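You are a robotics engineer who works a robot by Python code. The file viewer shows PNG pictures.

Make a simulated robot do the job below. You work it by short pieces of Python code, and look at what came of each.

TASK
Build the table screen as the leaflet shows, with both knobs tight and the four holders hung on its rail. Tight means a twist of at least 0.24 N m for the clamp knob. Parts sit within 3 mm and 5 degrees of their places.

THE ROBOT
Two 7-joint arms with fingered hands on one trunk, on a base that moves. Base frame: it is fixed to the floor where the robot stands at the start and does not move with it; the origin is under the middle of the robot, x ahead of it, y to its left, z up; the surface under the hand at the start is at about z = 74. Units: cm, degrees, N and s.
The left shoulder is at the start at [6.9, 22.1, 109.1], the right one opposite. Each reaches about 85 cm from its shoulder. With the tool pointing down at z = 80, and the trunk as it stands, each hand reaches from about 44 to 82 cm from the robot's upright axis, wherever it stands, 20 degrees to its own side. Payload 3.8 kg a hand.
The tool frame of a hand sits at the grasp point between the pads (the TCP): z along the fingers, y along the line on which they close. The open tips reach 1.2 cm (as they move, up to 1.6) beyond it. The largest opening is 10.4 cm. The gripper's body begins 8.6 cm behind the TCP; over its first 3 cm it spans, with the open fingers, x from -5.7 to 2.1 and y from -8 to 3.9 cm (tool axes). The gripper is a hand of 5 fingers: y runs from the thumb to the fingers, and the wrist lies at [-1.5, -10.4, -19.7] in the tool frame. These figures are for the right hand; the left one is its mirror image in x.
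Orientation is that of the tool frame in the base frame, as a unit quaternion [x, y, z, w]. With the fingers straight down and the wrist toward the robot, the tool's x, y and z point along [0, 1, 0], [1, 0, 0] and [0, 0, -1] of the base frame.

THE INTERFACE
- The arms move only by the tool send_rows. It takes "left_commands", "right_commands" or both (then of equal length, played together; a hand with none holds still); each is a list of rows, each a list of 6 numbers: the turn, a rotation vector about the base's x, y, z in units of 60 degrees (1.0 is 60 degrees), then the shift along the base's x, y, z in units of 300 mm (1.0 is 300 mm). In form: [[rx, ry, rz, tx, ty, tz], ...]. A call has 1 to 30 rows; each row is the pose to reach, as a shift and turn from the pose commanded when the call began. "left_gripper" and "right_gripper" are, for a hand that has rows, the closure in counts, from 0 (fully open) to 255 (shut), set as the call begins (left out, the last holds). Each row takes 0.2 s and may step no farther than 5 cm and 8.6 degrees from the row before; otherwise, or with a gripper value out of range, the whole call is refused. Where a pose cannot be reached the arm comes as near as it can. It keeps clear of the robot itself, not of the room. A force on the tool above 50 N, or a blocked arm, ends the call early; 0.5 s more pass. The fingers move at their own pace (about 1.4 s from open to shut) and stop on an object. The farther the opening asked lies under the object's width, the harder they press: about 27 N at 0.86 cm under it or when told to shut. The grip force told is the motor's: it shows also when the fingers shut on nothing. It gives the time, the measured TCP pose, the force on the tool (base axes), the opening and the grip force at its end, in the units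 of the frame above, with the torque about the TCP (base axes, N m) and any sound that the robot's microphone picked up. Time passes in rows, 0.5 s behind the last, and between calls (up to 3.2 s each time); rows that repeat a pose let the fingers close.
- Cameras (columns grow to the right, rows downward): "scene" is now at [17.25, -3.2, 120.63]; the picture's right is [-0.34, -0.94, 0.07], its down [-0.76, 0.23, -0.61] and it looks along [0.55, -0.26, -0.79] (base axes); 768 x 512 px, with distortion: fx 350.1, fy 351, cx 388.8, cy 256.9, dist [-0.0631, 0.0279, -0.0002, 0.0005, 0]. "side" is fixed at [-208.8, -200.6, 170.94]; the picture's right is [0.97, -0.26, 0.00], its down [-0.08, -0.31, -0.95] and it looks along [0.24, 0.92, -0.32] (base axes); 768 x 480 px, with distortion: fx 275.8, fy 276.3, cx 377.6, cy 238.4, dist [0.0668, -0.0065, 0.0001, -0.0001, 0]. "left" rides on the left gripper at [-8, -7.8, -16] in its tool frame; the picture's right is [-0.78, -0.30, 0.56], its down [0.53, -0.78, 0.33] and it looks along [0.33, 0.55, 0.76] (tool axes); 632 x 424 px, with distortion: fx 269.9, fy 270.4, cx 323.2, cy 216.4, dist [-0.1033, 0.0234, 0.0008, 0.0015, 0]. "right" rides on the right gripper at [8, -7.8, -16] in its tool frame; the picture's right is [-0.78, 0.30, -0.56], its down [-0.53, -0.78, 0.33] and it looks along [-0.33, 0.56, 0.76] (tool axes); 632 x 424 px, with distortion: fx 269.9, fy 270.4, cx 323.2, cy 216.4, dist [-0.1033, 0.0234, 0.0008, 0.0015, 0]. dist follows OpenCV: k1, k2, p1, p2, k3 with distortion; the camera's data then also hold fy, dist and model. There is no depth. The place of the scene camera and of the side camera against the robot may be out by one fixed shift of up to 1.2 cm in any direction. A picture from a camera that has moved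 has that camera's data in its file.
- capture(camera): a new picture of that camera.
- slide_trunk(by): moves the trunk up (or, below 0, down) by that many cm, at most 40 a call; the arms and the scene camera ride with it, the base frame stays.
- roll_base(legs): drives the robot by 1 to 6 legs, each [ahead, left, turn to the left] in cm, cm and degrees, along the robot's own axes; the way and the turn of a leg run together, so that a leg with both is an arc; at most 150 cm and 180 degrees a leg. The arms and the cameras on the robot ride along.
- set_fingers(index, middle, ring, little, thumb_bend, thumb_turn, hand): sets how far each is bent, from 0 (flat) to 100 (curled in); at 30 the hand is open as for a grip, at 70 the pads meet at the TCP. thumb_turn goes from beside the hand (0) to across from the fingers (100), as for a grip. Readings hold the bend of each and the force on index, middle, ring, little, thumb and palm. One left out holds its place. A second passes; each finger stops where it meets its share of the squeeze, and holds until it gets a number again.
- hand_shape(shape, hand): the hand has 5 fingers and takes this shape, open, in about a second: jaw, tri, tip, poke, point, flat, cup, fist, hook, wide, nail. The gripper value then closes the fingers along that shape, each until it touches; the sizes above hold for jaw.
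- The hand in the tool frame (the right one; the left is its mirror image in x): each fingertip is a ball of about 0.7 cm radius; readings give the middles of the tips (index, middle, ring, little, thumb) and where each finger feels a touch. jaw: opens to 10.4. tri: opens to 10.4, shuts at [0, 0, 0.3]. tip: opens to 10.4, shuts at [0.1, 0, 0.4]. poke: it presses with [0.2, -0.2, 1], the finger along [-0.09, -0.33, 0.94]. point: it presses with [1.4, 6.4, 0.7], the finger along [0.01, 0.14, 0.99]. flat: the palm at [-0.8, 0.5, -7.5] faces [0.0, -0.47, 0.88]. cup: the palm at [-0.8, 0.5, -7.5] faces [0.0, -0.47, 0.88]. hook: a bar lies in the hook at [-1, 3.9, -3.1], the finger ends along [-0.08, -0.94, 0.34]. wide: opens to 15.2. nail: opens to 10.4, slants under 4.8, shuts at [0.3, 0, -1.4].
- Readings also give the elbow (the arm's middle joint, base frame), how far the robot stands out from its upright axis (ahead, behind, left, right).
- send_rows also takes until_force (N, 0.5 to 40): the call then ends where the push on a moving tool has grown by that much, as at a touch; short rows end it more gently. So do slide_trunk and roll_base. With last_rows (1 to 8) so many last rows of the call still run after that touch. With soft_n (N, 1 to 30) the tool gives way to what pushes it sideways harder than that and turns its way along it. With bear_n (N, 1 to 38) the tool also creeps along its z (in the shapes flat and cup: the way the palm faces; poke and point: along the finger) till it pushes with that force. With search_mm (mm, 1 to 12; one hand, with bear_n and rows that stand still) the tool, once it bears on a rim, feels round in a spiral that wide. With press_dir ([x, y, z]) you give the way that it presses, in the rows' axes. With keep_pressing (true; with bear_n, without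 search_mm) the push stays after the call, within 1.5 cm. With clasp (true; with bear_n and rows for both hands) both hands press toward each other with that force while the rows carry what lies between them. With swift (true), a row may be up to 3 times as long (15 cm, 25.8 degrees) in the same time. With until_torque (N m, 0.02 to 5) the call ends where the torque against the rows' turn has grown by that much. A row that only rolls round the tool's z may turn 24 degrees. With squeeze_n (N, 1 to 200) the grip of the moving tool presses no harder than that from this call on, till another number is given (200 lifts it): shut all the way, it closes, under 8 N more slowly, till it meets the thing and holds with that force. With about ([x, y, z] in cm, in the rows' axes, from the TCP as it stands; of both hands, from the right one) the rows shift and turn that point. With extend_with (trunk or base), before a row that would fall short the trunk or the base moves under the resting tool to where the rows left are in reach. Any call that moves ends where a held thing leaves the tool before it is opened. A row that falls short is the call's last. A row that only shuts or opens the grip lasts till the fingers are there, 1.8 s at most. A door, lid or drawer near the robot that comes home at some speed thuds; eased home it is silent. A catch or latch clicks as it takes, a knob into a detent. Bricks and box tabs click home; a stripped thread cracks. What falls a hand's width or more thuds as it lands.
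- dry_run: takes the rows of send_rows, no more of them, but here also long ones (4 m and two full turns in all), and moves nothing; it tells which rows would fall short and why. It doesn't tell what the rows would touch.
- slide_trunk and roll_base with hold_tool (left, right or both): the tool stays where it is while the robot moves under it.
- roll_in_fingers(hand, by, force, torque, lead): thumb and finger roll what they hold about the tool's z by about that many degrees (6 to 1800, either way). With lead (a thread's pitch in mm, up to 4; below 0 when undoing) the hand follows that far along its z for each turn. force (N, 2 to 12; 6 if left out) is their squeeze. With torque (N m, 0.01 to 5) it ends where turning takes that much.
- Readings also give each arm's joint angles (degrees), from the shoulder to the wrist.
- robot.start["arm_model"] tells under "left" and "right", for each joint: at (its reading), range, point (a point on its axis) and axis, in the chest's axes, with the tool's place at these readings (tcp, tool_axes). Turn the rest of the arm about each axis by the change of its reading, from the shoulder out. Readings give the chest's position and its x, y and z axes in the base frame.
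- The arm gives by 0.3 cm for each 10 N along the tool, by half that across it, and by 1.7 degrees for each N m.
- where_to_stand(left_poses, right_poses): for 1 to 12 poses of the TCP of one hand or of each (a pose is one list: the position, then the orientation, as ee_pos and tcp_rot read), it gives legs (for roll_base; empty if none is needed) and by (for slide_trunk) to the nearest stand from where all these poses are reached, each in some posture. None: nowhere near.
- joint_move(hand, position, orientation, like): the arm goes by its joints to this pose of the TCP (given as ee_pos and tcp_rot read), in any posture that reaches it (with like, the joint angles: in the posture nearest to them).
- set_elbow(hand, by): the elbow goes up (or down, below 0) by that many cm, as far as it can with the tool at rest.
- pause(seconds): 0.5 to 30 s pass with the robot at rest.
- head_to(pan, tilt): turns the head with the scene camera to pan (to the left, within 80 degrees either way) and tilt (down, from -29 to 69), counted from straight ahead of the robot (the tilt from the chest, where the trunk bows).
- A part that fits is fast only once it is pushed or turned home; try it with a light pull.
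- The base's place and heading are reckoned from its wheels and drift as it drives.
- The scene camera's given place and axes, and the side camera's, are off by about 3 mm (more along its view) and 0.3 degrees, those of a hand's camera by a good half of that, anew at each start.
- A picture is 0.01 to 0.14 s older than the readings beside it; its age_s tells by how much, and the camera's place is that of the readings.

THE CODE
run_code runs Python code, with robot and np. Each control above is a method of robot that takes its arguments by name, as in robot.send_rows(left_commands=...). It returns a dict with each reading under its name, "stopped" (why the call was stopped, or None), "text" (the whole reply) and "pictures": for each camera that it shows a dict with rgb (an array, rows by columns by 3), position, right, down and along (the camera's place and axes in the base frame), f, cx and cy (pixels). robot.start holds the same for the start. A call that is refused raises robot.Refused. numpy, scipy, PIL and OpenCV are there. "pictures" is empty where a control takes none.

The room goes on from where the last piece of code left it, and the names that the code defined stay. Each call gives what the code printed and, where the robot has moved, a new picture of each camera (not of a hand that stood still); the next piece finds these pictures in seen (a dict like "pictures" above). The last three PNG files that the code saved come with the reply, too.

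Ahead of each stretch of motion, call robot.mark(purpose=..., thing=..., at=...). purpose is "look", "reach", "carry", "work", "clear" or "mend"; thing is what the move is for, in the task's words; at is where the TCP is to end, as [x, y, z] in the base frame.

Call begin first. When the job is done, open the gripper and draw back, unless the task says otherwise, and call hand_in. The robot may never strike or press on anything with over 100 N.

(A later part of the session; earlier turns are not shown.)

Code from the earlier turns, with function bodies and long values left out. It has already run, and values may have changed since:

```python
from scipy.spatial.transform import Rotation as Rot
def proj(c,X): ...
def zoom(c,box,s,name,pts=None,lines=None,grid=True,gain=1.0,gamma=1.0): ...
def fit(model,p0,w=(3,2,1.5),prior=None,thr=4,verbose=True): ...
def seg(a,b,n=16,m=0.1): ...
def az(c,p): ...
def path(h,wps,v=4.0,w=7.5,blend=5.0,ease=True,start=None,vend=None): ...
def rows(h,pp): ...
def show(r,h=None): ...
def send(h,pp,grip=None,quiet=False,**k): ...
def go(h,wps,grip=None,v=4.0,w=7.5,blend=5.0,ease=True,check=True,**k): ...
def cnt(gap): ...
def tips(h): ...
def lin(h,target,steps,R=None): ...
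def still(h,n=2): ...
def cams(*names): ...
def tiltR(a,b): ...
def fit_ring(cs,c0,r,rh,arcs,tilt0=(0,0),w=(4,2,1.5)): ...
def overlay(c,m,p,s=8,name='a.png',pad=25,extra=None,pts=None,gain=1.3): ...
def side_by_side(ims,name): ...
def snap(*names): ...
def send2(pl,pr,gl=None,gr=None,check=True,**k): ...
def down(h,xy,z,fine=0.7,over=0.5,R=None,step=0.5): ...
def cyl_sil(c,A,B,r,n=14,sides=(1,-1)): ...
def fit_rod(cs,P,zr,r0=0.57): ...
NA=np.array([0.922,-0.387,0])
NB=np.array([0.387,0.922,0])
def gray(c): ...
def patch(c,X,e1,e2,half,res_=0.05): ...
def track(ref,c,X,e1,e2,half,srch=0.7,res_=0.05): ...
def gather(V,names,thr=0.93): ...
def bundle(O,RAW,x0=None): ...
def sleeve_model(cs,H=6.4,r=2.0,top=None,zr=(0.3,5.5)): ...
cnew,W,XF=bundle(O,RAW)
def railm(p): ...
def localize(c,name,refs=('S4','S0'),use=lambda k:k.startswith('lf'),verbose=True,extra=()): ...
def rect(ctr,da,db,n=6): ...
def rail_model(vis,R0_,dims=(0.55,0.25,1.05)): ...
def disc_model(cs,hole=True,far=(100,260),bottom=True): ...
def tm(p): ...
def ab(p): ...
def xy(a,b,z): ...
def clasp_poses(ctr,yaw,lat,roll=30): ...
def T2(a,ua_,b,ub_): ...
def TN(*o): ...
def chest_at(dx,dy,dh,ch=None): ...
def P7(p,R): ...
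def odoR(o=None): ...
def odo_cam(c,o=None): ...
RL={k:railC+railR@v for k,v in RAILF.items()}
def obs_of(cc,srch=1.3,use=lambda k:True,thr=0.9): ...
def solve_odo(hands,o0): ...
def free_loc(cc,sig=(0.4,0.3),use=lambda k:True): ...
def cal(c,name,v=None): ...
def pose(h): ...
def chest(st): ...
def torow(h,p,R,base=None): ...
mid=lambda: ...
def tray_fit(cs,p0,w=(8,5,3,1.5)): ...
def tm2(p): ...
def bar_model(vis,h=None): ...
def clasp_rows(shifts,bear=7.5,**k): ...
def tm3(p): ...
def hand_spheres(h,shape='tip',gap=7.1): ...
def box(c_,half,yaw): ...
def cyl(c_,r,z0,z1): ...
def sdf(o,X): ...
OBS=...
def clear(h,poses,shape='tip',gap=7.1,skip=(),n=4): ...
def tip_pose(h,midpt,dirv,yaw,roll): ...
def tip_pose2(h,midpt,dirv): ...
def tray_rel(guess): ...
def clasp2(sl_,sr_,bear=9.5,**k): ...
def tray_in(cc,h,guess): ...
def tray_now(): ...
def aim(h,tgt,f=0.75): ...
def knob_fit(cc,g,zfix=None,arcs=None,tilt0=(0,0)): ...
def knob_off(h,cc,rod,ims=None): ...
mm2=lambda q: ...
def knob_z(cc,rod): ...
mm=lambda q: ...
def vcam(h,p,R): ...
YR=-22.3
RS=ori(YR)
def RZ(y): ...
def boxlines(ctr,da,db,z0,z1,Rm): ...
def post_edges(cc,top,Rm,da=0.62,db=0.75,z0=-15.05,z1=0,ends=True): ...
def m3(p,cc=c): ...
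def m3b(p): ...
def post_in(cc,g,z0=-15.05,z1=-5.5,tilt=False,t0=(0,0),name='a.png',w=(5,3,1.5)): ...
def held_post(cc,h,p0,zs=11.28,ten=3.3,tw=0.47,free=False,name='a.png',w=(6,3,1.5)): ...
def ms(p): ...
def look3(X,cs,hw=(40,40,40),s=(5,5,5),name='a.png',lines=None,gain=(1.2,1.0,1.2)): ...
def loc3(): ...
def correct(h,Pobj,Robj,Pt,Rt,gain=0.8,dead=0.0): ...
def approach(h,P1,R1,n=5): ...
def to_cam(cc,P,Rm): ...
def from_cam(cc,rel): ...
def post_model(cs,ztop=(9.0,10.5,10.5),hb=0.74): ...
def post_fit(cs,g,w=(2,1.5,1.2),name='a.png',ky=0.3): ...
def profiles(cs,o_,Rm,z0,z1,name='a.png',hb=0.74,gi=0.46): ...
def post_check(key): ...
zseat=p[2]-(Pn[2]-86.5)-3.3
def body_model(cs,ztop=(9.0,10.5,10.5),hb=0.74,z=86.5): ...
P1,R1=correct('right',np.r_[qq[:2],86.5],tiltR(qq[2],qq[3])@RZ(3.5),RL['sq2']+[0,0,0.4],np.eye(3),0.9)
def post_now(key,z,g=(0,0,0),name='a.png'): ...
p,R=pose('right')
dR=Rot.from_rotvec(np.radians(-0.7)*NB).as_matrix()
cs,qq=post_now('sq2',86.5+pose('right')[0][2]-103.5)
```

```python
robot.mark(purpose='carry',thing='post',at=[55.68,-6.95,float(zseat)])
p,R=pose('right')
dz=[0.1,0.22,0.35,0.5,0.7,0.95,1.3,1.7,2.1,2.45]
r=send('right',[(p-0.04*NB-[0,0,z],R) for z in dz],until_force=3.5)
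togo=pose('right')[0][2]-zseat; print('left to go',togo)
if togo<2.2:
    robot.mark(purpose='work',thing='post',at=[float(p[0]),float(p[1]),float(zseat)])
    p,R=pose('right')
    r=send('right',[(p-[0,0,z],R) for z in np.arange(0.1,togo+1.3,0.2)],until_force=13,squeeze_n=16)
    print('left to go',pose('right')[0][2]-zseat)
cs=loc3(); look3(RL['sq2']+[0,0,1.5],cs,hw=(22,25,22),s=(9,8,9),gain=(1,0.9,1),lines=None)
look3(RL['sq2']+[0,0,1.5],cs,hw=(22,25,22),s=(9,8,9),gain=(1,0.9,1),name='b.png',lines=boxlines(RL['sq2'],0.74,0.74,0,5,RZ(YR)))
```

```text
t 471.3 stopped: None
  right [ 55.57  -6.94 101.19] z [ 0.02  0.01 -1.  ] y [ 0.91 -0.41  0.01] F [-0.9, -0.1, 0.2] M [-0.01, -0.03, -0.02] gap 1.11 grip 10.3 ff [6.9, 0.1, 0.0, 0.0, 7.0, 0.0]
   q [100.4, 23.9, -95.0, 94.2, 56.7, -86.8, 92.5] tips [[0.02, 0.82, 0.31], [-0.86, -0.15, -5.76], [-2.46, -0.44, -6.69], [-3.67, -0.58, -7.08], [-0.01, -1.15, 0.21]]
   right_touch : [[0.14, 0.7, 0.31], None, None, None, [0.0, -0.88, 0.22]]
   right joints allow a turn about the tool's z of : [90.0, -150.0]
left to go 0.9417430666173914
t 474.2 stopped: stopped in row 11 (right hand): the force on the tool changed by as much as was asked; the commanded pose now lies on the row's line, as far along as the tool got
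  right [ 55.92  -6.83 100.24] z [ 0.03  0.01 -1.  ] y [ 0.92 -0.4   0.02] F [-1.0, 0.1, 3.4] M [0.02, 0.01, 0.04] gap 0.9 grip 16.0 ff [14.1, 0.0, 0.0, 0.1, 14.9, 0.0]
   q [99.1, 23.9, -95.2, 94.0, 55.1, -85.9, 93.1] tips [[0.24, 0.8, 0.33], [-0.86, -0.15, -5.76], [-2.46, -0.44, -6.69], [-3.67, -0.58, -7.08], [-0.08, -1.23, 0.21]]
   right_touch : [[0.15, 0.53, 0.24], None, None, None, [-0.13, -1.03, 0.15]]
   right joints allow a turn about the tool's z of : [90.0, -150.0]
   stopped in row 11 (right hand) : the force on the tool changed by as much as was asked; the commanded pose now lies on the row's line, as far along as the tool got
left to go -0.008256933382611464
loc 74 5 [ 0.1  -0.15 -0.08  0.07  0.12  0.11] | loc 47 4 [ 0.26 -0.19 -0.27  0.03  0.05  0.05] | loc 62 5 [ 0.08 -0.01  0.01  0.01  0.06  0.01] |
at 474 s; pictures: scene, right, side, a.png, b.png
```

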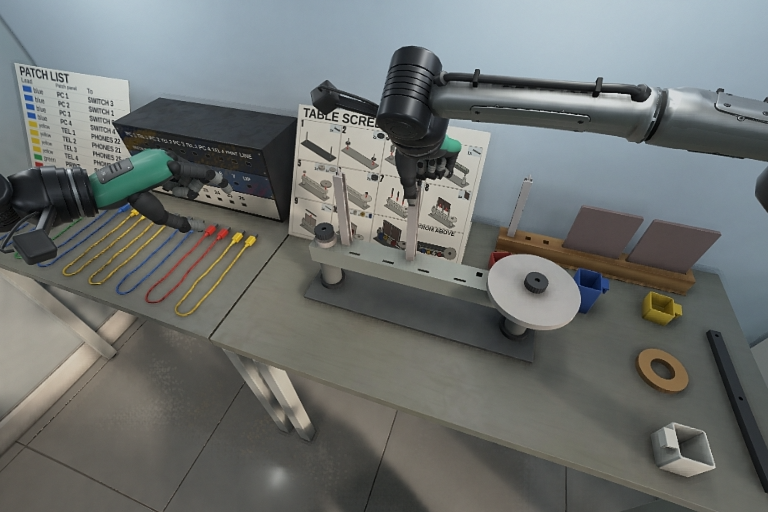

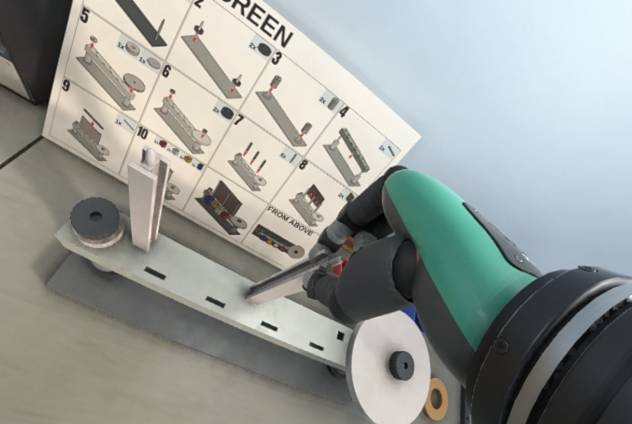

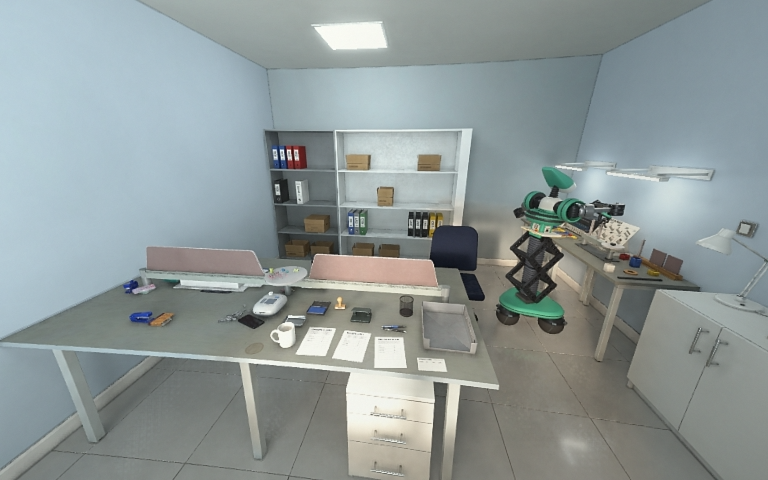

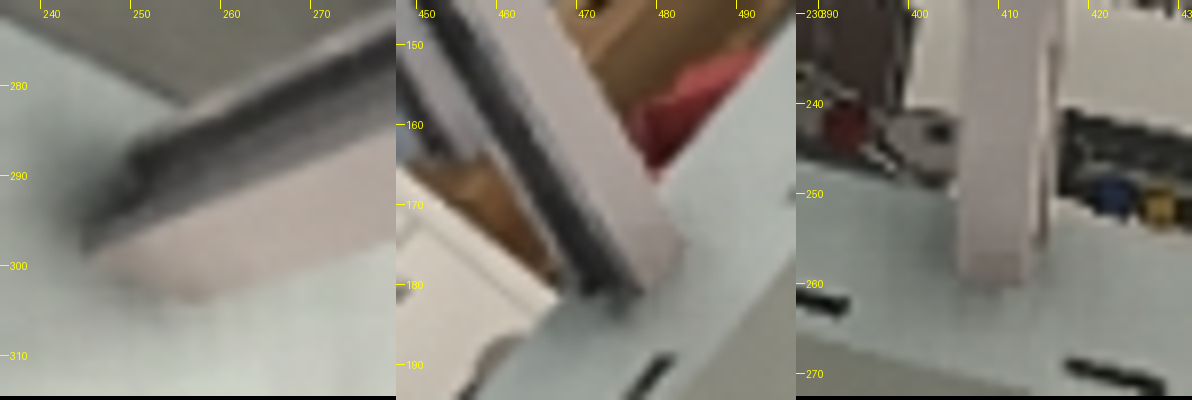

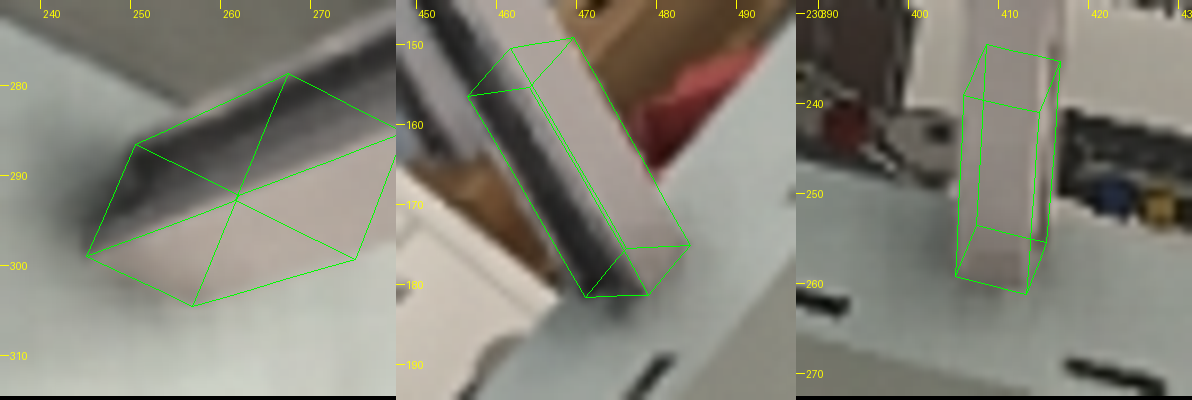

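```python
p,R=pose('right')
r=send('right',[(p+[0,0,z],R) for z in(0.15,0.3,0.45,0.55,0.55,0.55)])
cs=loc3(); look3(RL['sq2']+[0,0,1.5],cs,hw=(22,25,22),s=(9,8,9),gain=(1,0.9,1),lines=None)
```

```text
t 475.4 stopped: None
  right [ 55.88  -6.87 100.47] z [ 0.02  0.01 -1.  ] y [ 0.92 -0.4   0.02] F [-0.9, 0.6, -1.6] M [0.0, -0.02, 0.05] gap 0.89 grip 16.0 ff [13.2, 0.0, 0.1, 0.1, 14.0, 0.0]
   q [99.4, 23.6, -94.9, 93.7, 55.7, -86.6, 92.3] tips [[0.24, 0.8, 0.33], [-0.86, -0.15, -5.76], [-2.46, -0.44, -6.69], [-3.67, -0.58, -7.08], [0.04, -1.27, 0.17]]
   left_mean force : [0.13, -0.06, 0.17]
   right_mean force : [-1.02, 0.1, -1.33]
   right_touch : [[0.21, 0.62, 0.31], None, None, None, [-0.05, -0.96, 0.23]]
   right joints allow a turn about the tool's z of : [90.0, -150.0]
loc 71 5 [ 0.17 -0.15  0.02 -0.01  0.05  0.16] | loc 48 5 [ 0.19 -0.02 -0.18  0.    0.09  0.07] | loc 63 5 [ 0.   -0.02  0.04  0.02  0.02  0.02] |
at 475 s; pictures: scene, side, a.png
```

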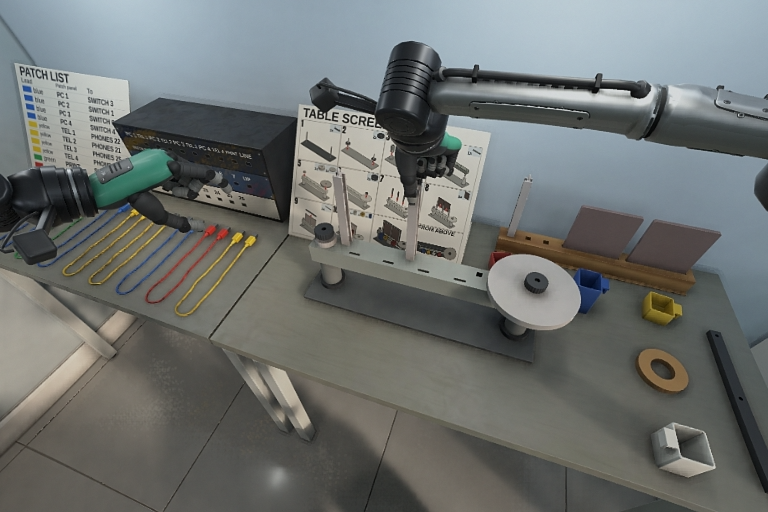

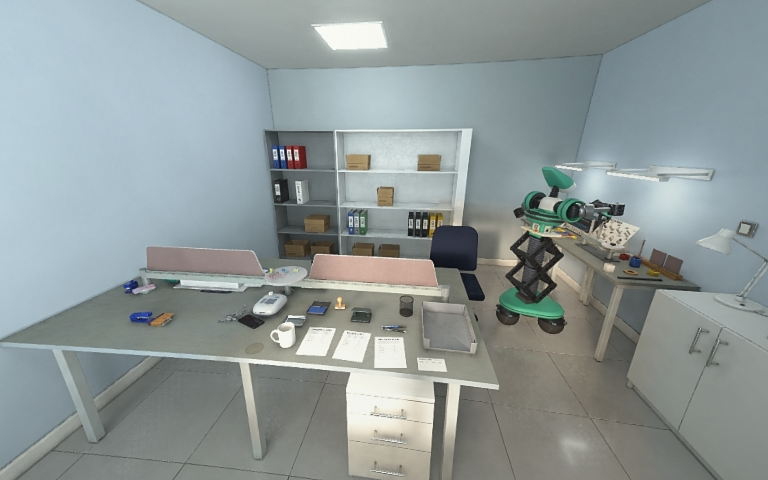

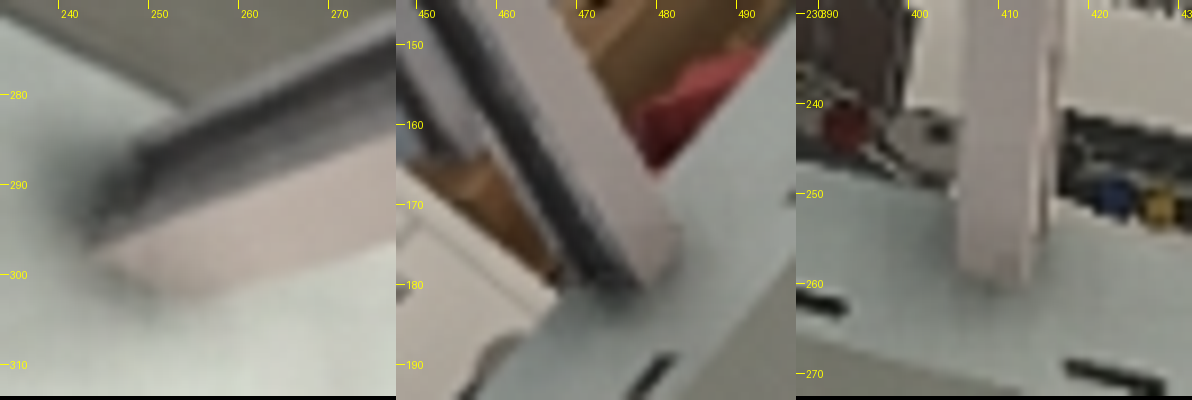

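```python
def shoulder_z(cs,key,z0=86.55):
    def m(p):
        Rm=RZ(YR); o_=np.r_[RL[key][:2],p[0]]; T=lambda *v:o_+Rm@np.array(v,float)
        return [(cc,seg(T(-.74,-.74,0),T(-.74,.74,0),8,0.2)) for cc in cs]
    return [round(float(fit(lambda p:m(p)[i:i+1],[z0],w=(2.5,1.5),thr=1,verbose=False)[0]),2) for i in range(len(cs))]
A=cs; print('post2',shoulder_z(cs,'sq2'),'post1',shoulder_z(cs,'sq1'))
p,R=pose('right')
r=send('right',[(p+[0,0,z],R) for z in(0.15,0.3,0.4,0.4,0.4)])
cs=loc3(); print('post2',shoulder_z(cs,'sq2',86.7),'post1',shoulder_z(cs,'sq1'))
look3(RL['sq2']+[0,0,1.5],cs,hw=(22,25,22),s=(9,8,9),gain=(1,0.9,1),lines=None)
```

```text
post2 [86.86, 86.18, 86.72] post1 [86.62, 86.64, 86.68]
t 476.5 stopped: None
  right [ 55.76  -6.86 100.85] z [ 0.02  0.01 -1.  ] y [ 0.92 -0.4   0.02] F [-0.3, 0.4, -2.3] M [0.0, 0.02, 0.04] gap 0.89 grip 16.0 ff [13.1, 0.0, 0.0, 0.1, 14.0, 0.0]
   q [99.6, 23.7, -94.6, 93.6, 56.0, -86.8, 92.0] tips [[0.24, 0.8, 0.33], [-0.86, -0.15, -5.76], [-2.46, -0.44, -6.69], [-3.67, -0.58, -7.08], [0.04, -1.27, 0.17]]
   left_mean force : [-0.16, -0.27, 0.29]
   right_mean force : [-1.1, 0.06, -1.95]
   right_touch : [[0.17, 0.59, 0.34], None, None, None, [-0.02, -1.07, 0.19]]
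   right joints allow a turn about the tool's z of : [90.0, -150.0]
loc 74 5 [ 0.06 -0.14  0.03  0.02  0.14  0.05] | loc 49 5 [ 0.21 -0.01 -0.19 -0.01  0.09  0.07] | loc 65 5 [ 0.   -0.03  0.04  0.02  0.02  0.02] | 
post2 [87.16, 86.48, 86.23] post1 [86.66, 86.63, 86.71]
at 477 s; pictures: scene, right, side, a.png
```

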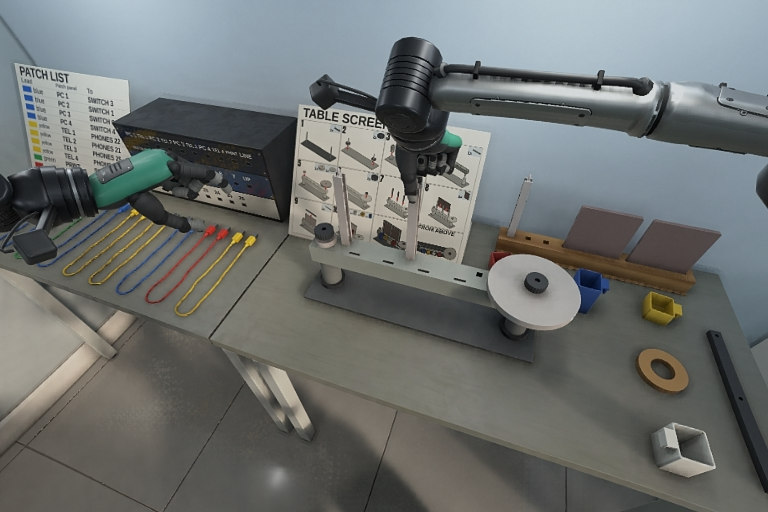

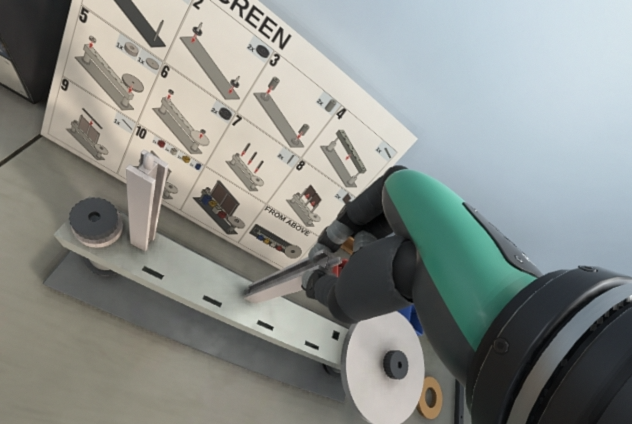

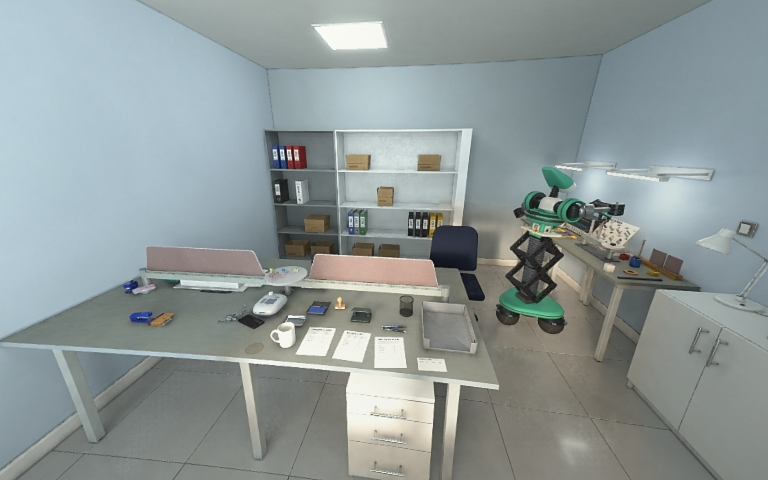

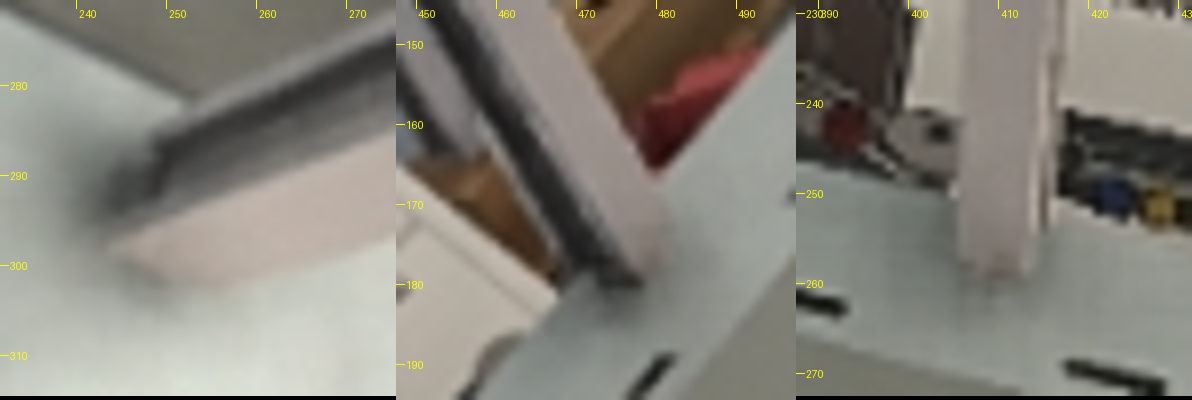

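```python
p,R=pose('right')
r=send('right',[(p-0.12*NA-[0,0,z],R) for z in np.arange(0.2,2.5,0.2)],until_force=22,squeeze_n=20)
print('left to go',pose('right')[0][2]-zseat)
cs=loc3(); print('post2',shoulder_z(cs,'sq2',86.6),'post1',shoulder_z(cs,'sq1'))
look3(RL['sq2']+[0,0,1.5],cs,hw=(22,25,22),s=(9,8,9),gain=(1,0.9,1),lines=None)
```

```text
t 479.6 stopped: stopped in row 12 (right hand): the force on the tool changed by as much as was asked; the commanded pose now lies on the row's line, as far along as the tool got
  right [ 55.65  -6.83 100.03] z [ 0.03  0.01 -1.  ] y [ 0.92 -0.4   0.02] F [-0.2, 0.8, 4.3] M [-0.01, 0.0, -0.03] gap 0.81 grip 20.2 ff [18.7, 0.0, 0.1, 0.0, 19.4, 0.1]
   q [98.4, 23.7, -94.4, 93.9, 54.7, -86.5, 92.7] tips [[0.32, 0.75, 0.26], [-0.86, -0.15, -5.76], [-2.46, -0.44, -6.69], [-3.67, -0.58, -7.08], [-0.06, -1.07, 0.13]]
   right_touch : [[0.21, 0.68, 0.24], None, None, None, [-0.09, -0.86, 0.26]]
   right joints allow a turn about the tool's z of : [90.0, -150.0]
   stopped in row 12 (right hand) : the force on the tool changed by as much as was asked; the commanded pose now lies on the row's line, as far along as the tool got
left to go -0.2182569333826052
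loc 73 5 [ 0.29 -0.24 -0.03  0.14  0.15  0.17] | loc 48 5 [ 0.25 -0.18 -0.14  0.02  0.17  0.11] | loc 61 5 [ 0.15 -0.   -0.    0.01  0.09  0.  ] | 
post2 [86.79, 86.17, 86.12] post1 [86.65, 86.62, 86.67]
at 480 s; pictures: scene, right, side, a.png
```

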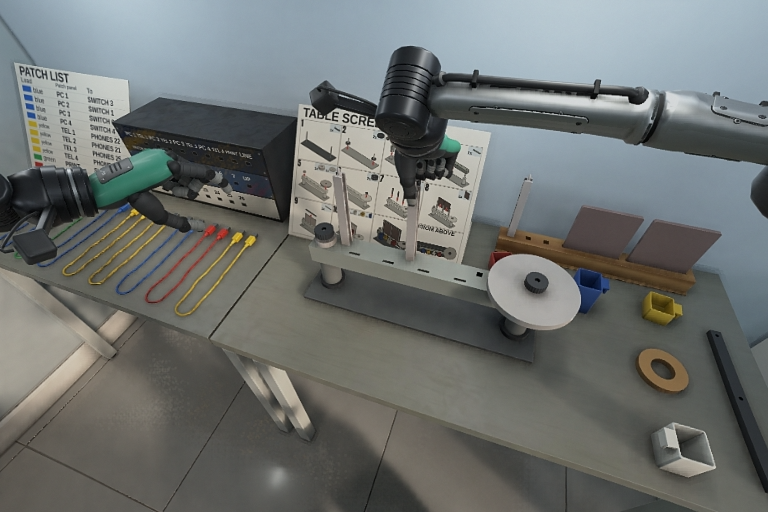

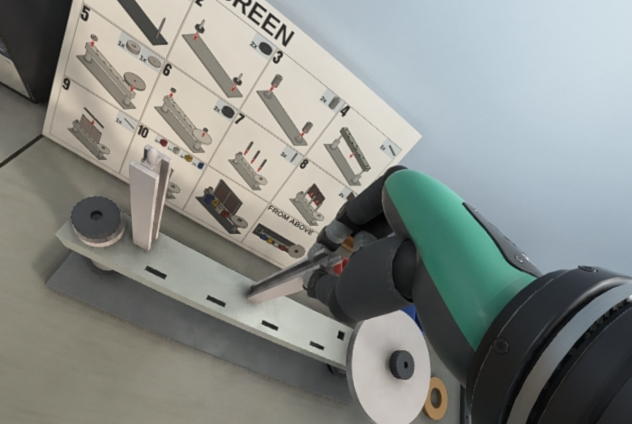

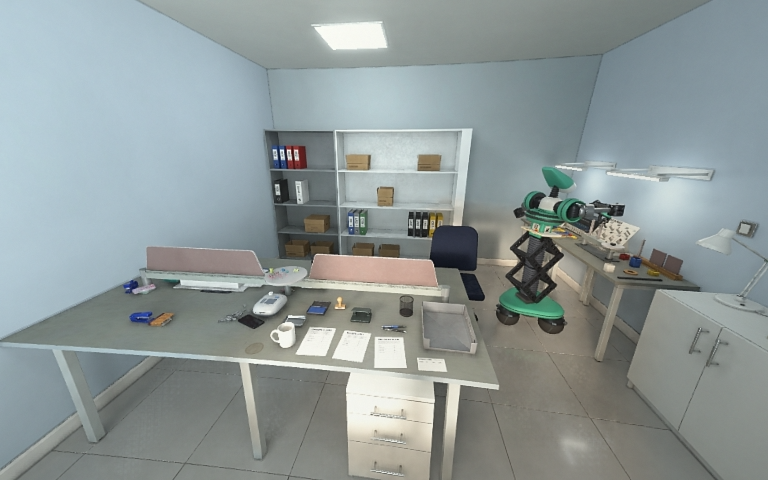

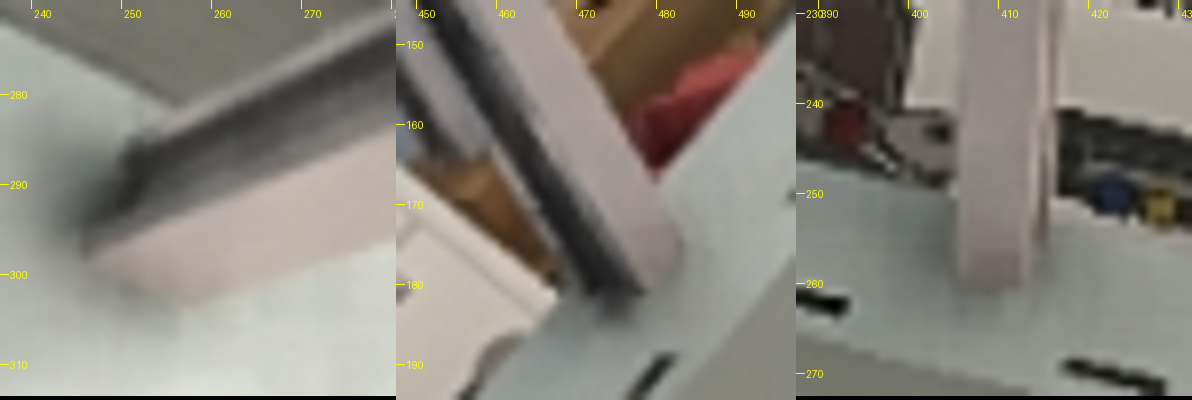

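```python
robot.mark(purpose='clear',thing='post',at=[55.65,-6.85,105.5])
p,R=pose('right')
r=send('right',[(p,R),(p+[0,0,0.2],R),(p+[0,0,1.2],R),(p+[0,0,3],R),(p+[0,0,4.8],R),(p+[0,0,5.8],R)],grip=cnt(4.4))
assert r['stopped'] is None
OBS['P2']=box(RL['sq2']+[0,0,8.15],[0.76,0.78,8.15],YR)
cs=loc3(); W['post2_top']=cs
robot.mark(purpose='reach',thing='post',at=[float(v) for v in xy(76.45,-2.45,91.5)])
G3=np.array(xy(76.45,-2.45,92.85))
pp=path('right',[(xy(62,8,107),RS),(G3+[-1.5,1,8],RS),(G3+[0,0,4.5],RS),(G3+[0,0,2.8],RS)],v=4,blend=5)
print(clear('right',pp,gap=4.4,n=4))
r=send('right',pp)
c,=snap('right'); q=post_in(c,G3,z1=-0.5); print('post',ab(np.r_[q[:2],0]),'rel',RS.T@(np.r_[q[:2],89]-pose('right')[0]))
ims=[]
for key in('sq1','sq2'):
    for cc in cs:
        u_,v_=proj(cc,RL[key]+[0,0,15])[0].astype(int); ims.append(zoom(cc,(u_-14,v_-16,u_+14,v_+16),7.5,None,lines=[proj(cc,e) for e in boxlines(RL[key],0.74,0.74,13,14.95,RZ(YR))]))
side_by_side(ims,'b.png')
```

```text
t 483.2 stopped: None
  right [ 55.68  -6.85 105.65] z [ 0.02  0.   -1.  ] y [ 0.92 -0.4   0.02] F [-0.8, 0.1, 0.4] M [0.0, 0.01, 0.02] gap 4.53 grip 0.0 ff [0.0, 0.0, 0.1, 0.0, 0.1, 0.0]
   q [102.2, 23.4, -90.0, 93.0, 58.6, -91.2, 88.6] tips [[-0.05, 2.87, 0.32], [-0.87, -0.26, -4.74], [-2.42, -0.65, -5.6], [-3.6, -0.82, -6.19], [0.0, -3.0, 0.24]]
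   right joints allow a turn about the tool's z of : [90.0, -150.0]
loc 81 4 [ 0.09 -0.19 -0.11  0.08 -0.13  0.11] | loc 48 5 [ 0.15 -0.03 -0.06  0.03  0.17  0.05] | loc 70 5 [ 0.    0.02  0.03  0.01  0.02 -0.01] | 
[('post1', (1.8, 9)), ('P2', (2.1, 40)), ('wall', (2.8, 3)), ('leaflet', (6.0, 9))]
t 486.0 stopped: None
  right [ 69.58 -32.04  95.66] z [-0.  0. -1.] y [ 0.92 -0.38 -0.  ] F [0.0, 0.2, -0.4] M [0.0, 0.05, 0.0] gap 4.53 grip 0.0 ff [0.0, 0.0, 0.0, 0.1, 0.0, 0.1]
   q [91.5, 31.9, -92.1, 53.6, 62.6, -58.3, 49.5] tips [[-0.05, 2.87, 0.32], [-0.87, -0.26, -4.74], [-2.47, -0.77, -5.42], [-3.6, -0.82, -6.19], [0.0, -3.0, 0.24]]
   right joints allow a turn about the tool's z of : [40.0, -50.0]
fit [ 69.49 -31.74   0.    -0.  ] n 53 med 0.08
post [76.36 -2.37  0.  ] rel [ 0.24 -0.19  6.66]
at 486 s; pictures: scene, right, side, a.png, b.png
```

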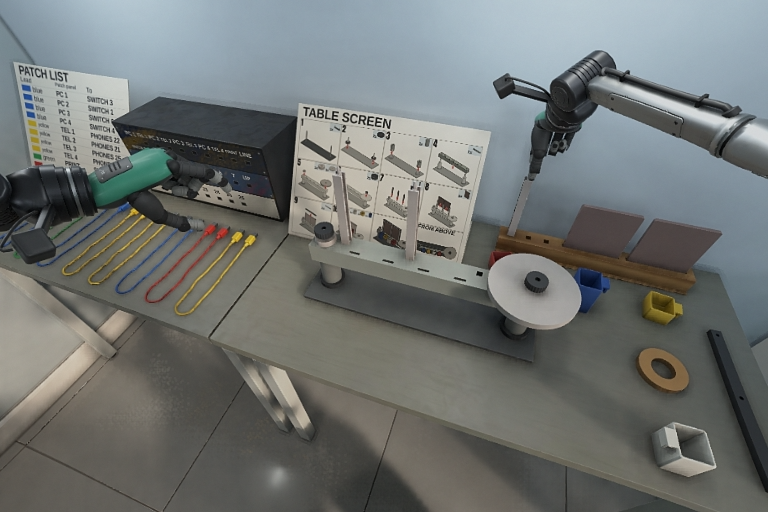

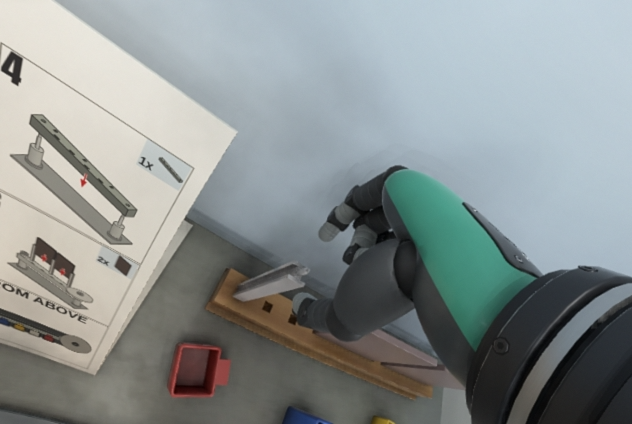

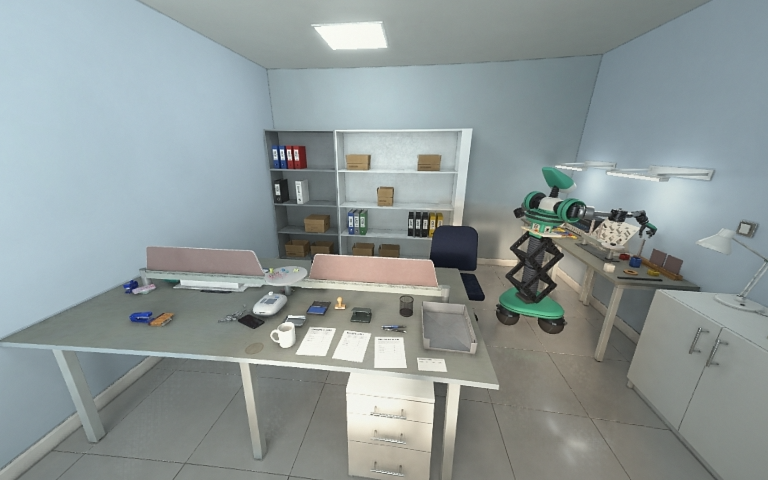

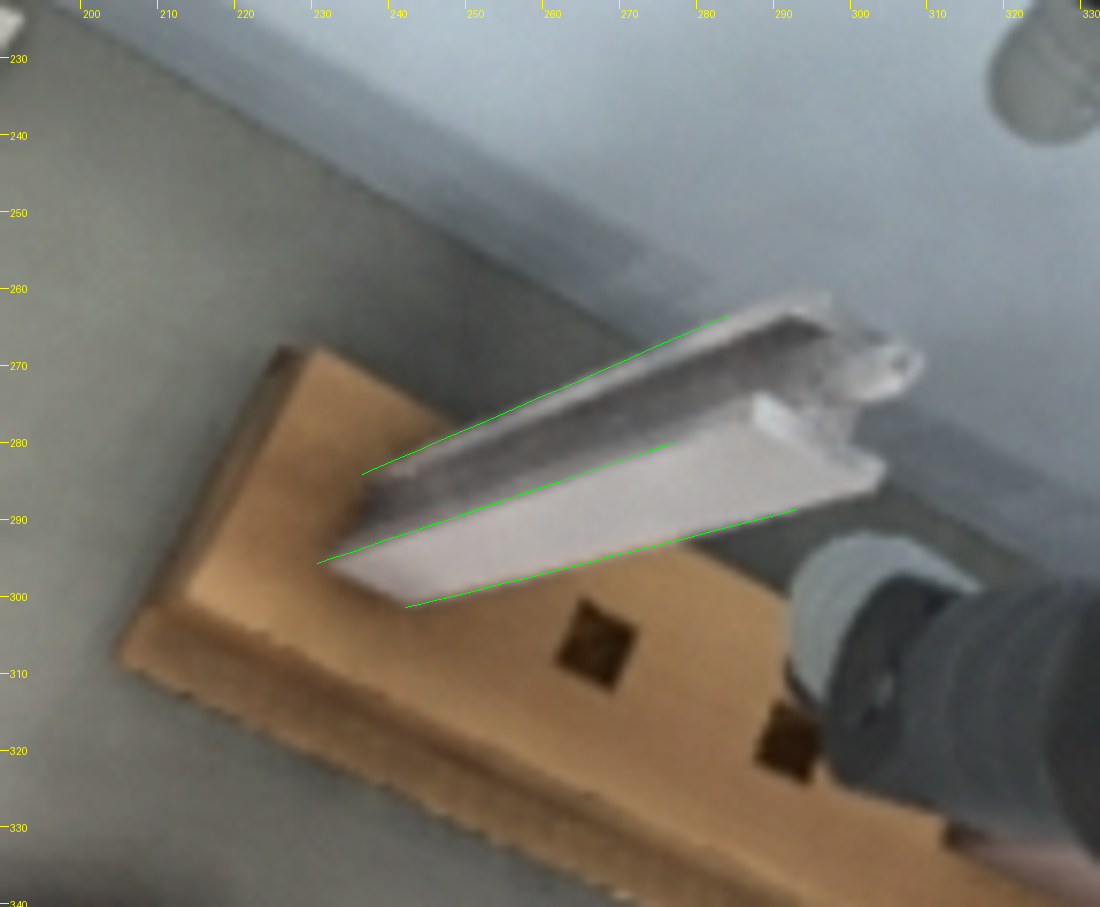

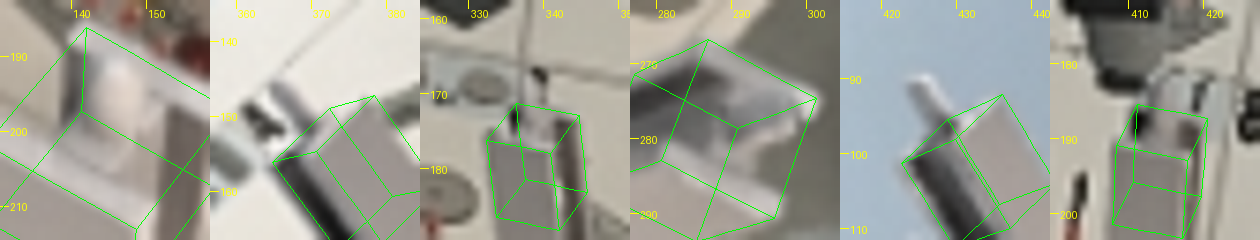

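```python
p,R=pose('right')
pp=path('right',[(np.r_[p[:2]-0.08*NA[:2],91.5],RS)],v=1.5)
r=send('right',pp,grip=cnt(3.2))
c,=snap('right'); q=post_in(c,np.r_[q[:2],92.85],z1=-3.5); rel=RS.T@(np.r_[q[:2],89]-pose('right')[0]); print('rel',rel)
if r['stopped'] is None and -0.15<rel[0]<0.6 and abs(rel[1])<0.35:
    r=send('right',still('right',1),grip=255,squeeze_n=11)
    robot.mark(purpose='carry',thing='post',at=[50.9,-18.7,100.2])
    p,R=pose('right'); G0=(p.copy(),R.copy())
    r=send('right',[(p+[0,0,z],R) for z in(0.25,0.7,1.3,2.0,2.8,3.6,4.4,5.1,5.6)])
```

```text
t 487.3 stopped: None
  right [ 69.45 -31.88  91.52] z [-0.  0. -1.] y [ 0.92 -0.38 -0.  ] F [0.3, -0.4, -0.3] M [0.02, 0.02, 0.04] gap 3.03 grip 0.0 ff [0.0, 0.0, 0.0, 0.0, 0.0, 0.1]
   q [87.5, 31.0, -92.4, 52.2, 60.4, -54.7, 51.3] tips [[0.1, 2.29, 0.43], [-0.93, -0.42, -4.7], [-2.52, -0.83, -5.61], [-3.66, -0.84, -6.2], [0.07, -2.32, 0.31]]
   right joints allow a turn about the tool's z of : [40.0, -50.0]
fit [ 69.56 -32.02   0.    -0.01] n 54 med 0.43
rel [-0.08  0.16  2.52]
t 489.0 stopped: None
  right [ 69.46 -31.89  91.54] z [-0.  0. -1.] y [ 0.92 -0.38 -0.  ] F [0.4, 1.3, -0.1] M [0.0, 0.0, -0.01] gap 1.15 grip 11.3 ff [9.7, 0.0, 0.1, 0.1, 9.6, 0.1]
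   q [87.5, 31.0, -92.4, 52.3, 60.3, -54.7, 51.4] tips [[0.21, 1.35, 0.48], [-0.85, -0.26, -5.14], [-2.43, -0.75, -5.96], [-3.56, -0.82, -6.61], [-0.01, -1.23, 0.38]]
   left_mean force : [-0.09, 0.08, 0.17]
   right_mean force : [0.17, -0.01, 0.17]
   right_touch : [[0.08, 0.95, 0.39], None, None, None, [-0.02, -0.7, 0.33]]
   right joints allow a turn about the tool's z of : [40.0, -50.0]
t 491.2 stopped: None
  right [ 69.67 -31.74  97.17] z [-0.  0. -1.] y [ 0.92 -0.38 -0.  ] F [0.0, -0.2, -1.1] M [0.0, 0.01, 0.02] gap 1.14 grip 11.0 ff [9.6, 0.0, 0.0, 0.0, 9.6, 0.1]
   q [91.8, 32.2, -89.6, 54.5, 61.7, -60.6, 48.8] tips [[0.21, 1.35, 0.48], [-0.86, -0.22, -5.83], [-2.63, -0.44, -6.57], [-3.72, -0.6, -7.0], [0.15, -1.3, 0.27]]
   right_touch : [[0.22, 0.93, 0.45], None, None, None, [0.08, -0.75, 0.32]]
   right joints allow a turn about the tool's z of : [40.0, -50.0]
at 491 s; pictures: scene, right, side, a.png
```

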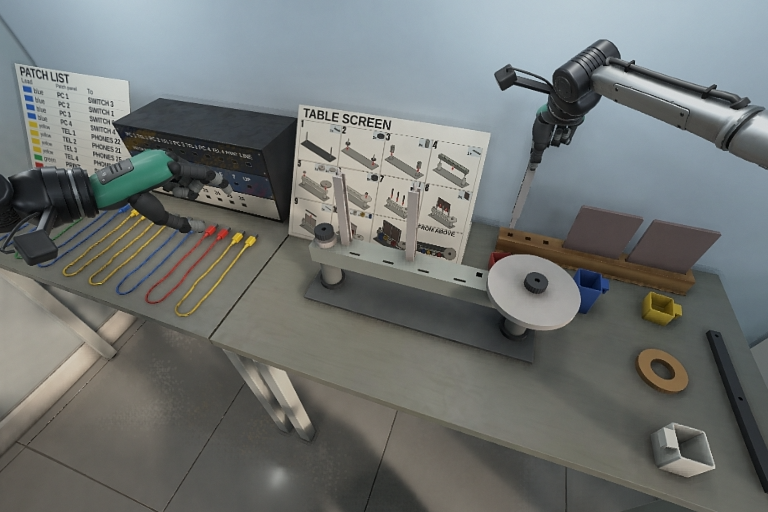

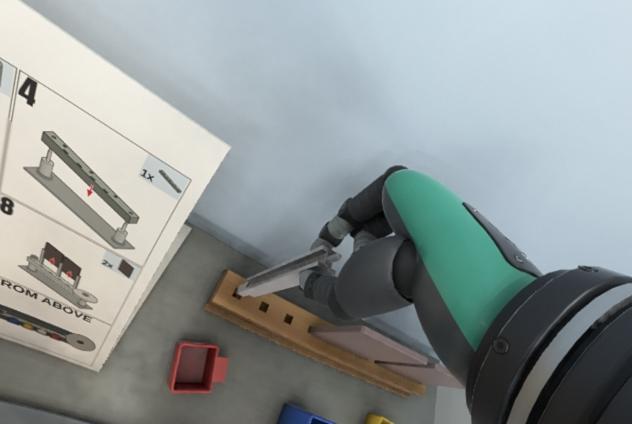

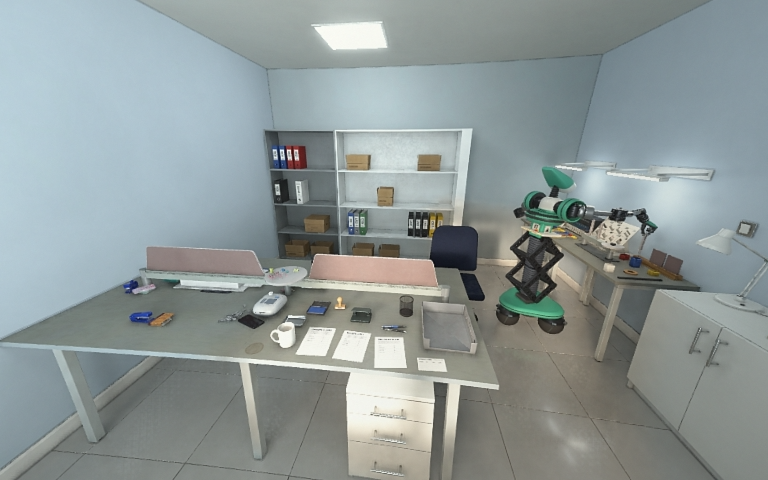

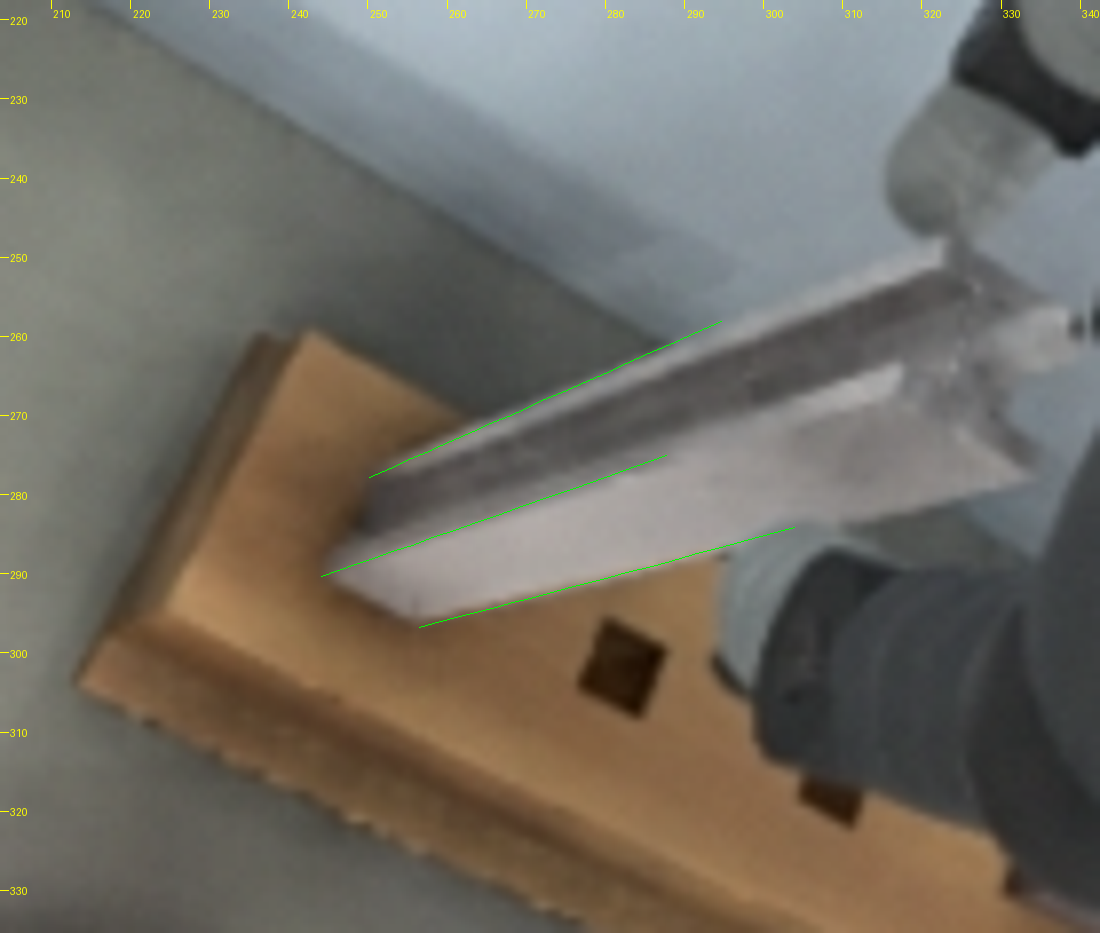

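```python
OBS.pop('post1')
tS=np.r_[RL['sq3'][:2]+0.15*NB[:2]+0.05*NA[:2],104.5]
pp=path('right',[(xy(73,-2,105.5),RS),(xy(57,2.8,109),RS),(tS+[0,0,3.2],RS),(tS,RS)],v=3.2,blend=4)
E=np.array([p_-[0,0,17.05] for p_,_ in pp]); print(len(pp),sorted([(round(float(sdf(o_,E).min()),1),k) for k,o_ in OBS.items()])[:4],clear('right',pp,gap=1.2,n=2))
d=robot.dry_run(right_commands=rows('right',pp)); print(d['text'][:40])
r=send('right',pp,squeeze_n=10)
cs,qq=post_now('sq3',86.5+pose('right')[0][2]-103.5)
profiles(cs,np.r_[qq[:2],87.5],tiltR(qq[2],qq[3])@RZ(YR),4.5,11,name='c.png')
```

```text
12 [(0.9, 'rail'), (1.6, 'tray'), (3.4, 'rack'), (6.5, 'red')] [('wall', (3.7, 33)), ('leaflet', (7.6, 3))]
every row is in reach
right fingertips a
t 494.1 stopped: None
  right [ 50.66 -18.66 104.47] z [ 0.  0. -1.] y [ 0.93 -0.37  0.  ] F [0.3, -0.4, 0.0] M [0.01, 0.01, -0.02] gap 1.26 grip 10.1 ff [9.5, 0.0, 0.1, 0.0, 9.5, 0.1]
   q [100.6, 48.4, -90.0, 113.2, 58.3, -87.7, 83.1] tips [[0.06, 1.34, 0.4], [-0.86, -0.22, -5.83], [-2.63, -0.44, -6.57], [-3.72, -0.6, -7.0], [0.06, -1.18, 0.3]]
   right_touch : [[-0.04, 0.83, 0.3], None, None, None, [0.01, -0.76, 0.32]]
   right joints allow a turn about the tool's z of : [120.0, -220.0]
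loc 62 3 [ 0.21 -0.09  0.06 -0.04  0.04 -0.01] | loc 47 4 [ 0.12 -0.06 -0.06  0.06  0.14  0.08] | loc 73 4 [-0.03  0.05 -0.01 -0.02 -0.02 -0.03] | 
fit [ 50.92 -18.86   0.38  -0.27   3.87] n 198 med 0.35
off [-0.08  0.14 -0.97] axis [-0.1  -0.46 57.3 ] yaw 3.8730505293759077
at 494 s; pictures: scene, right, side, a.png, b.png, c.png
```

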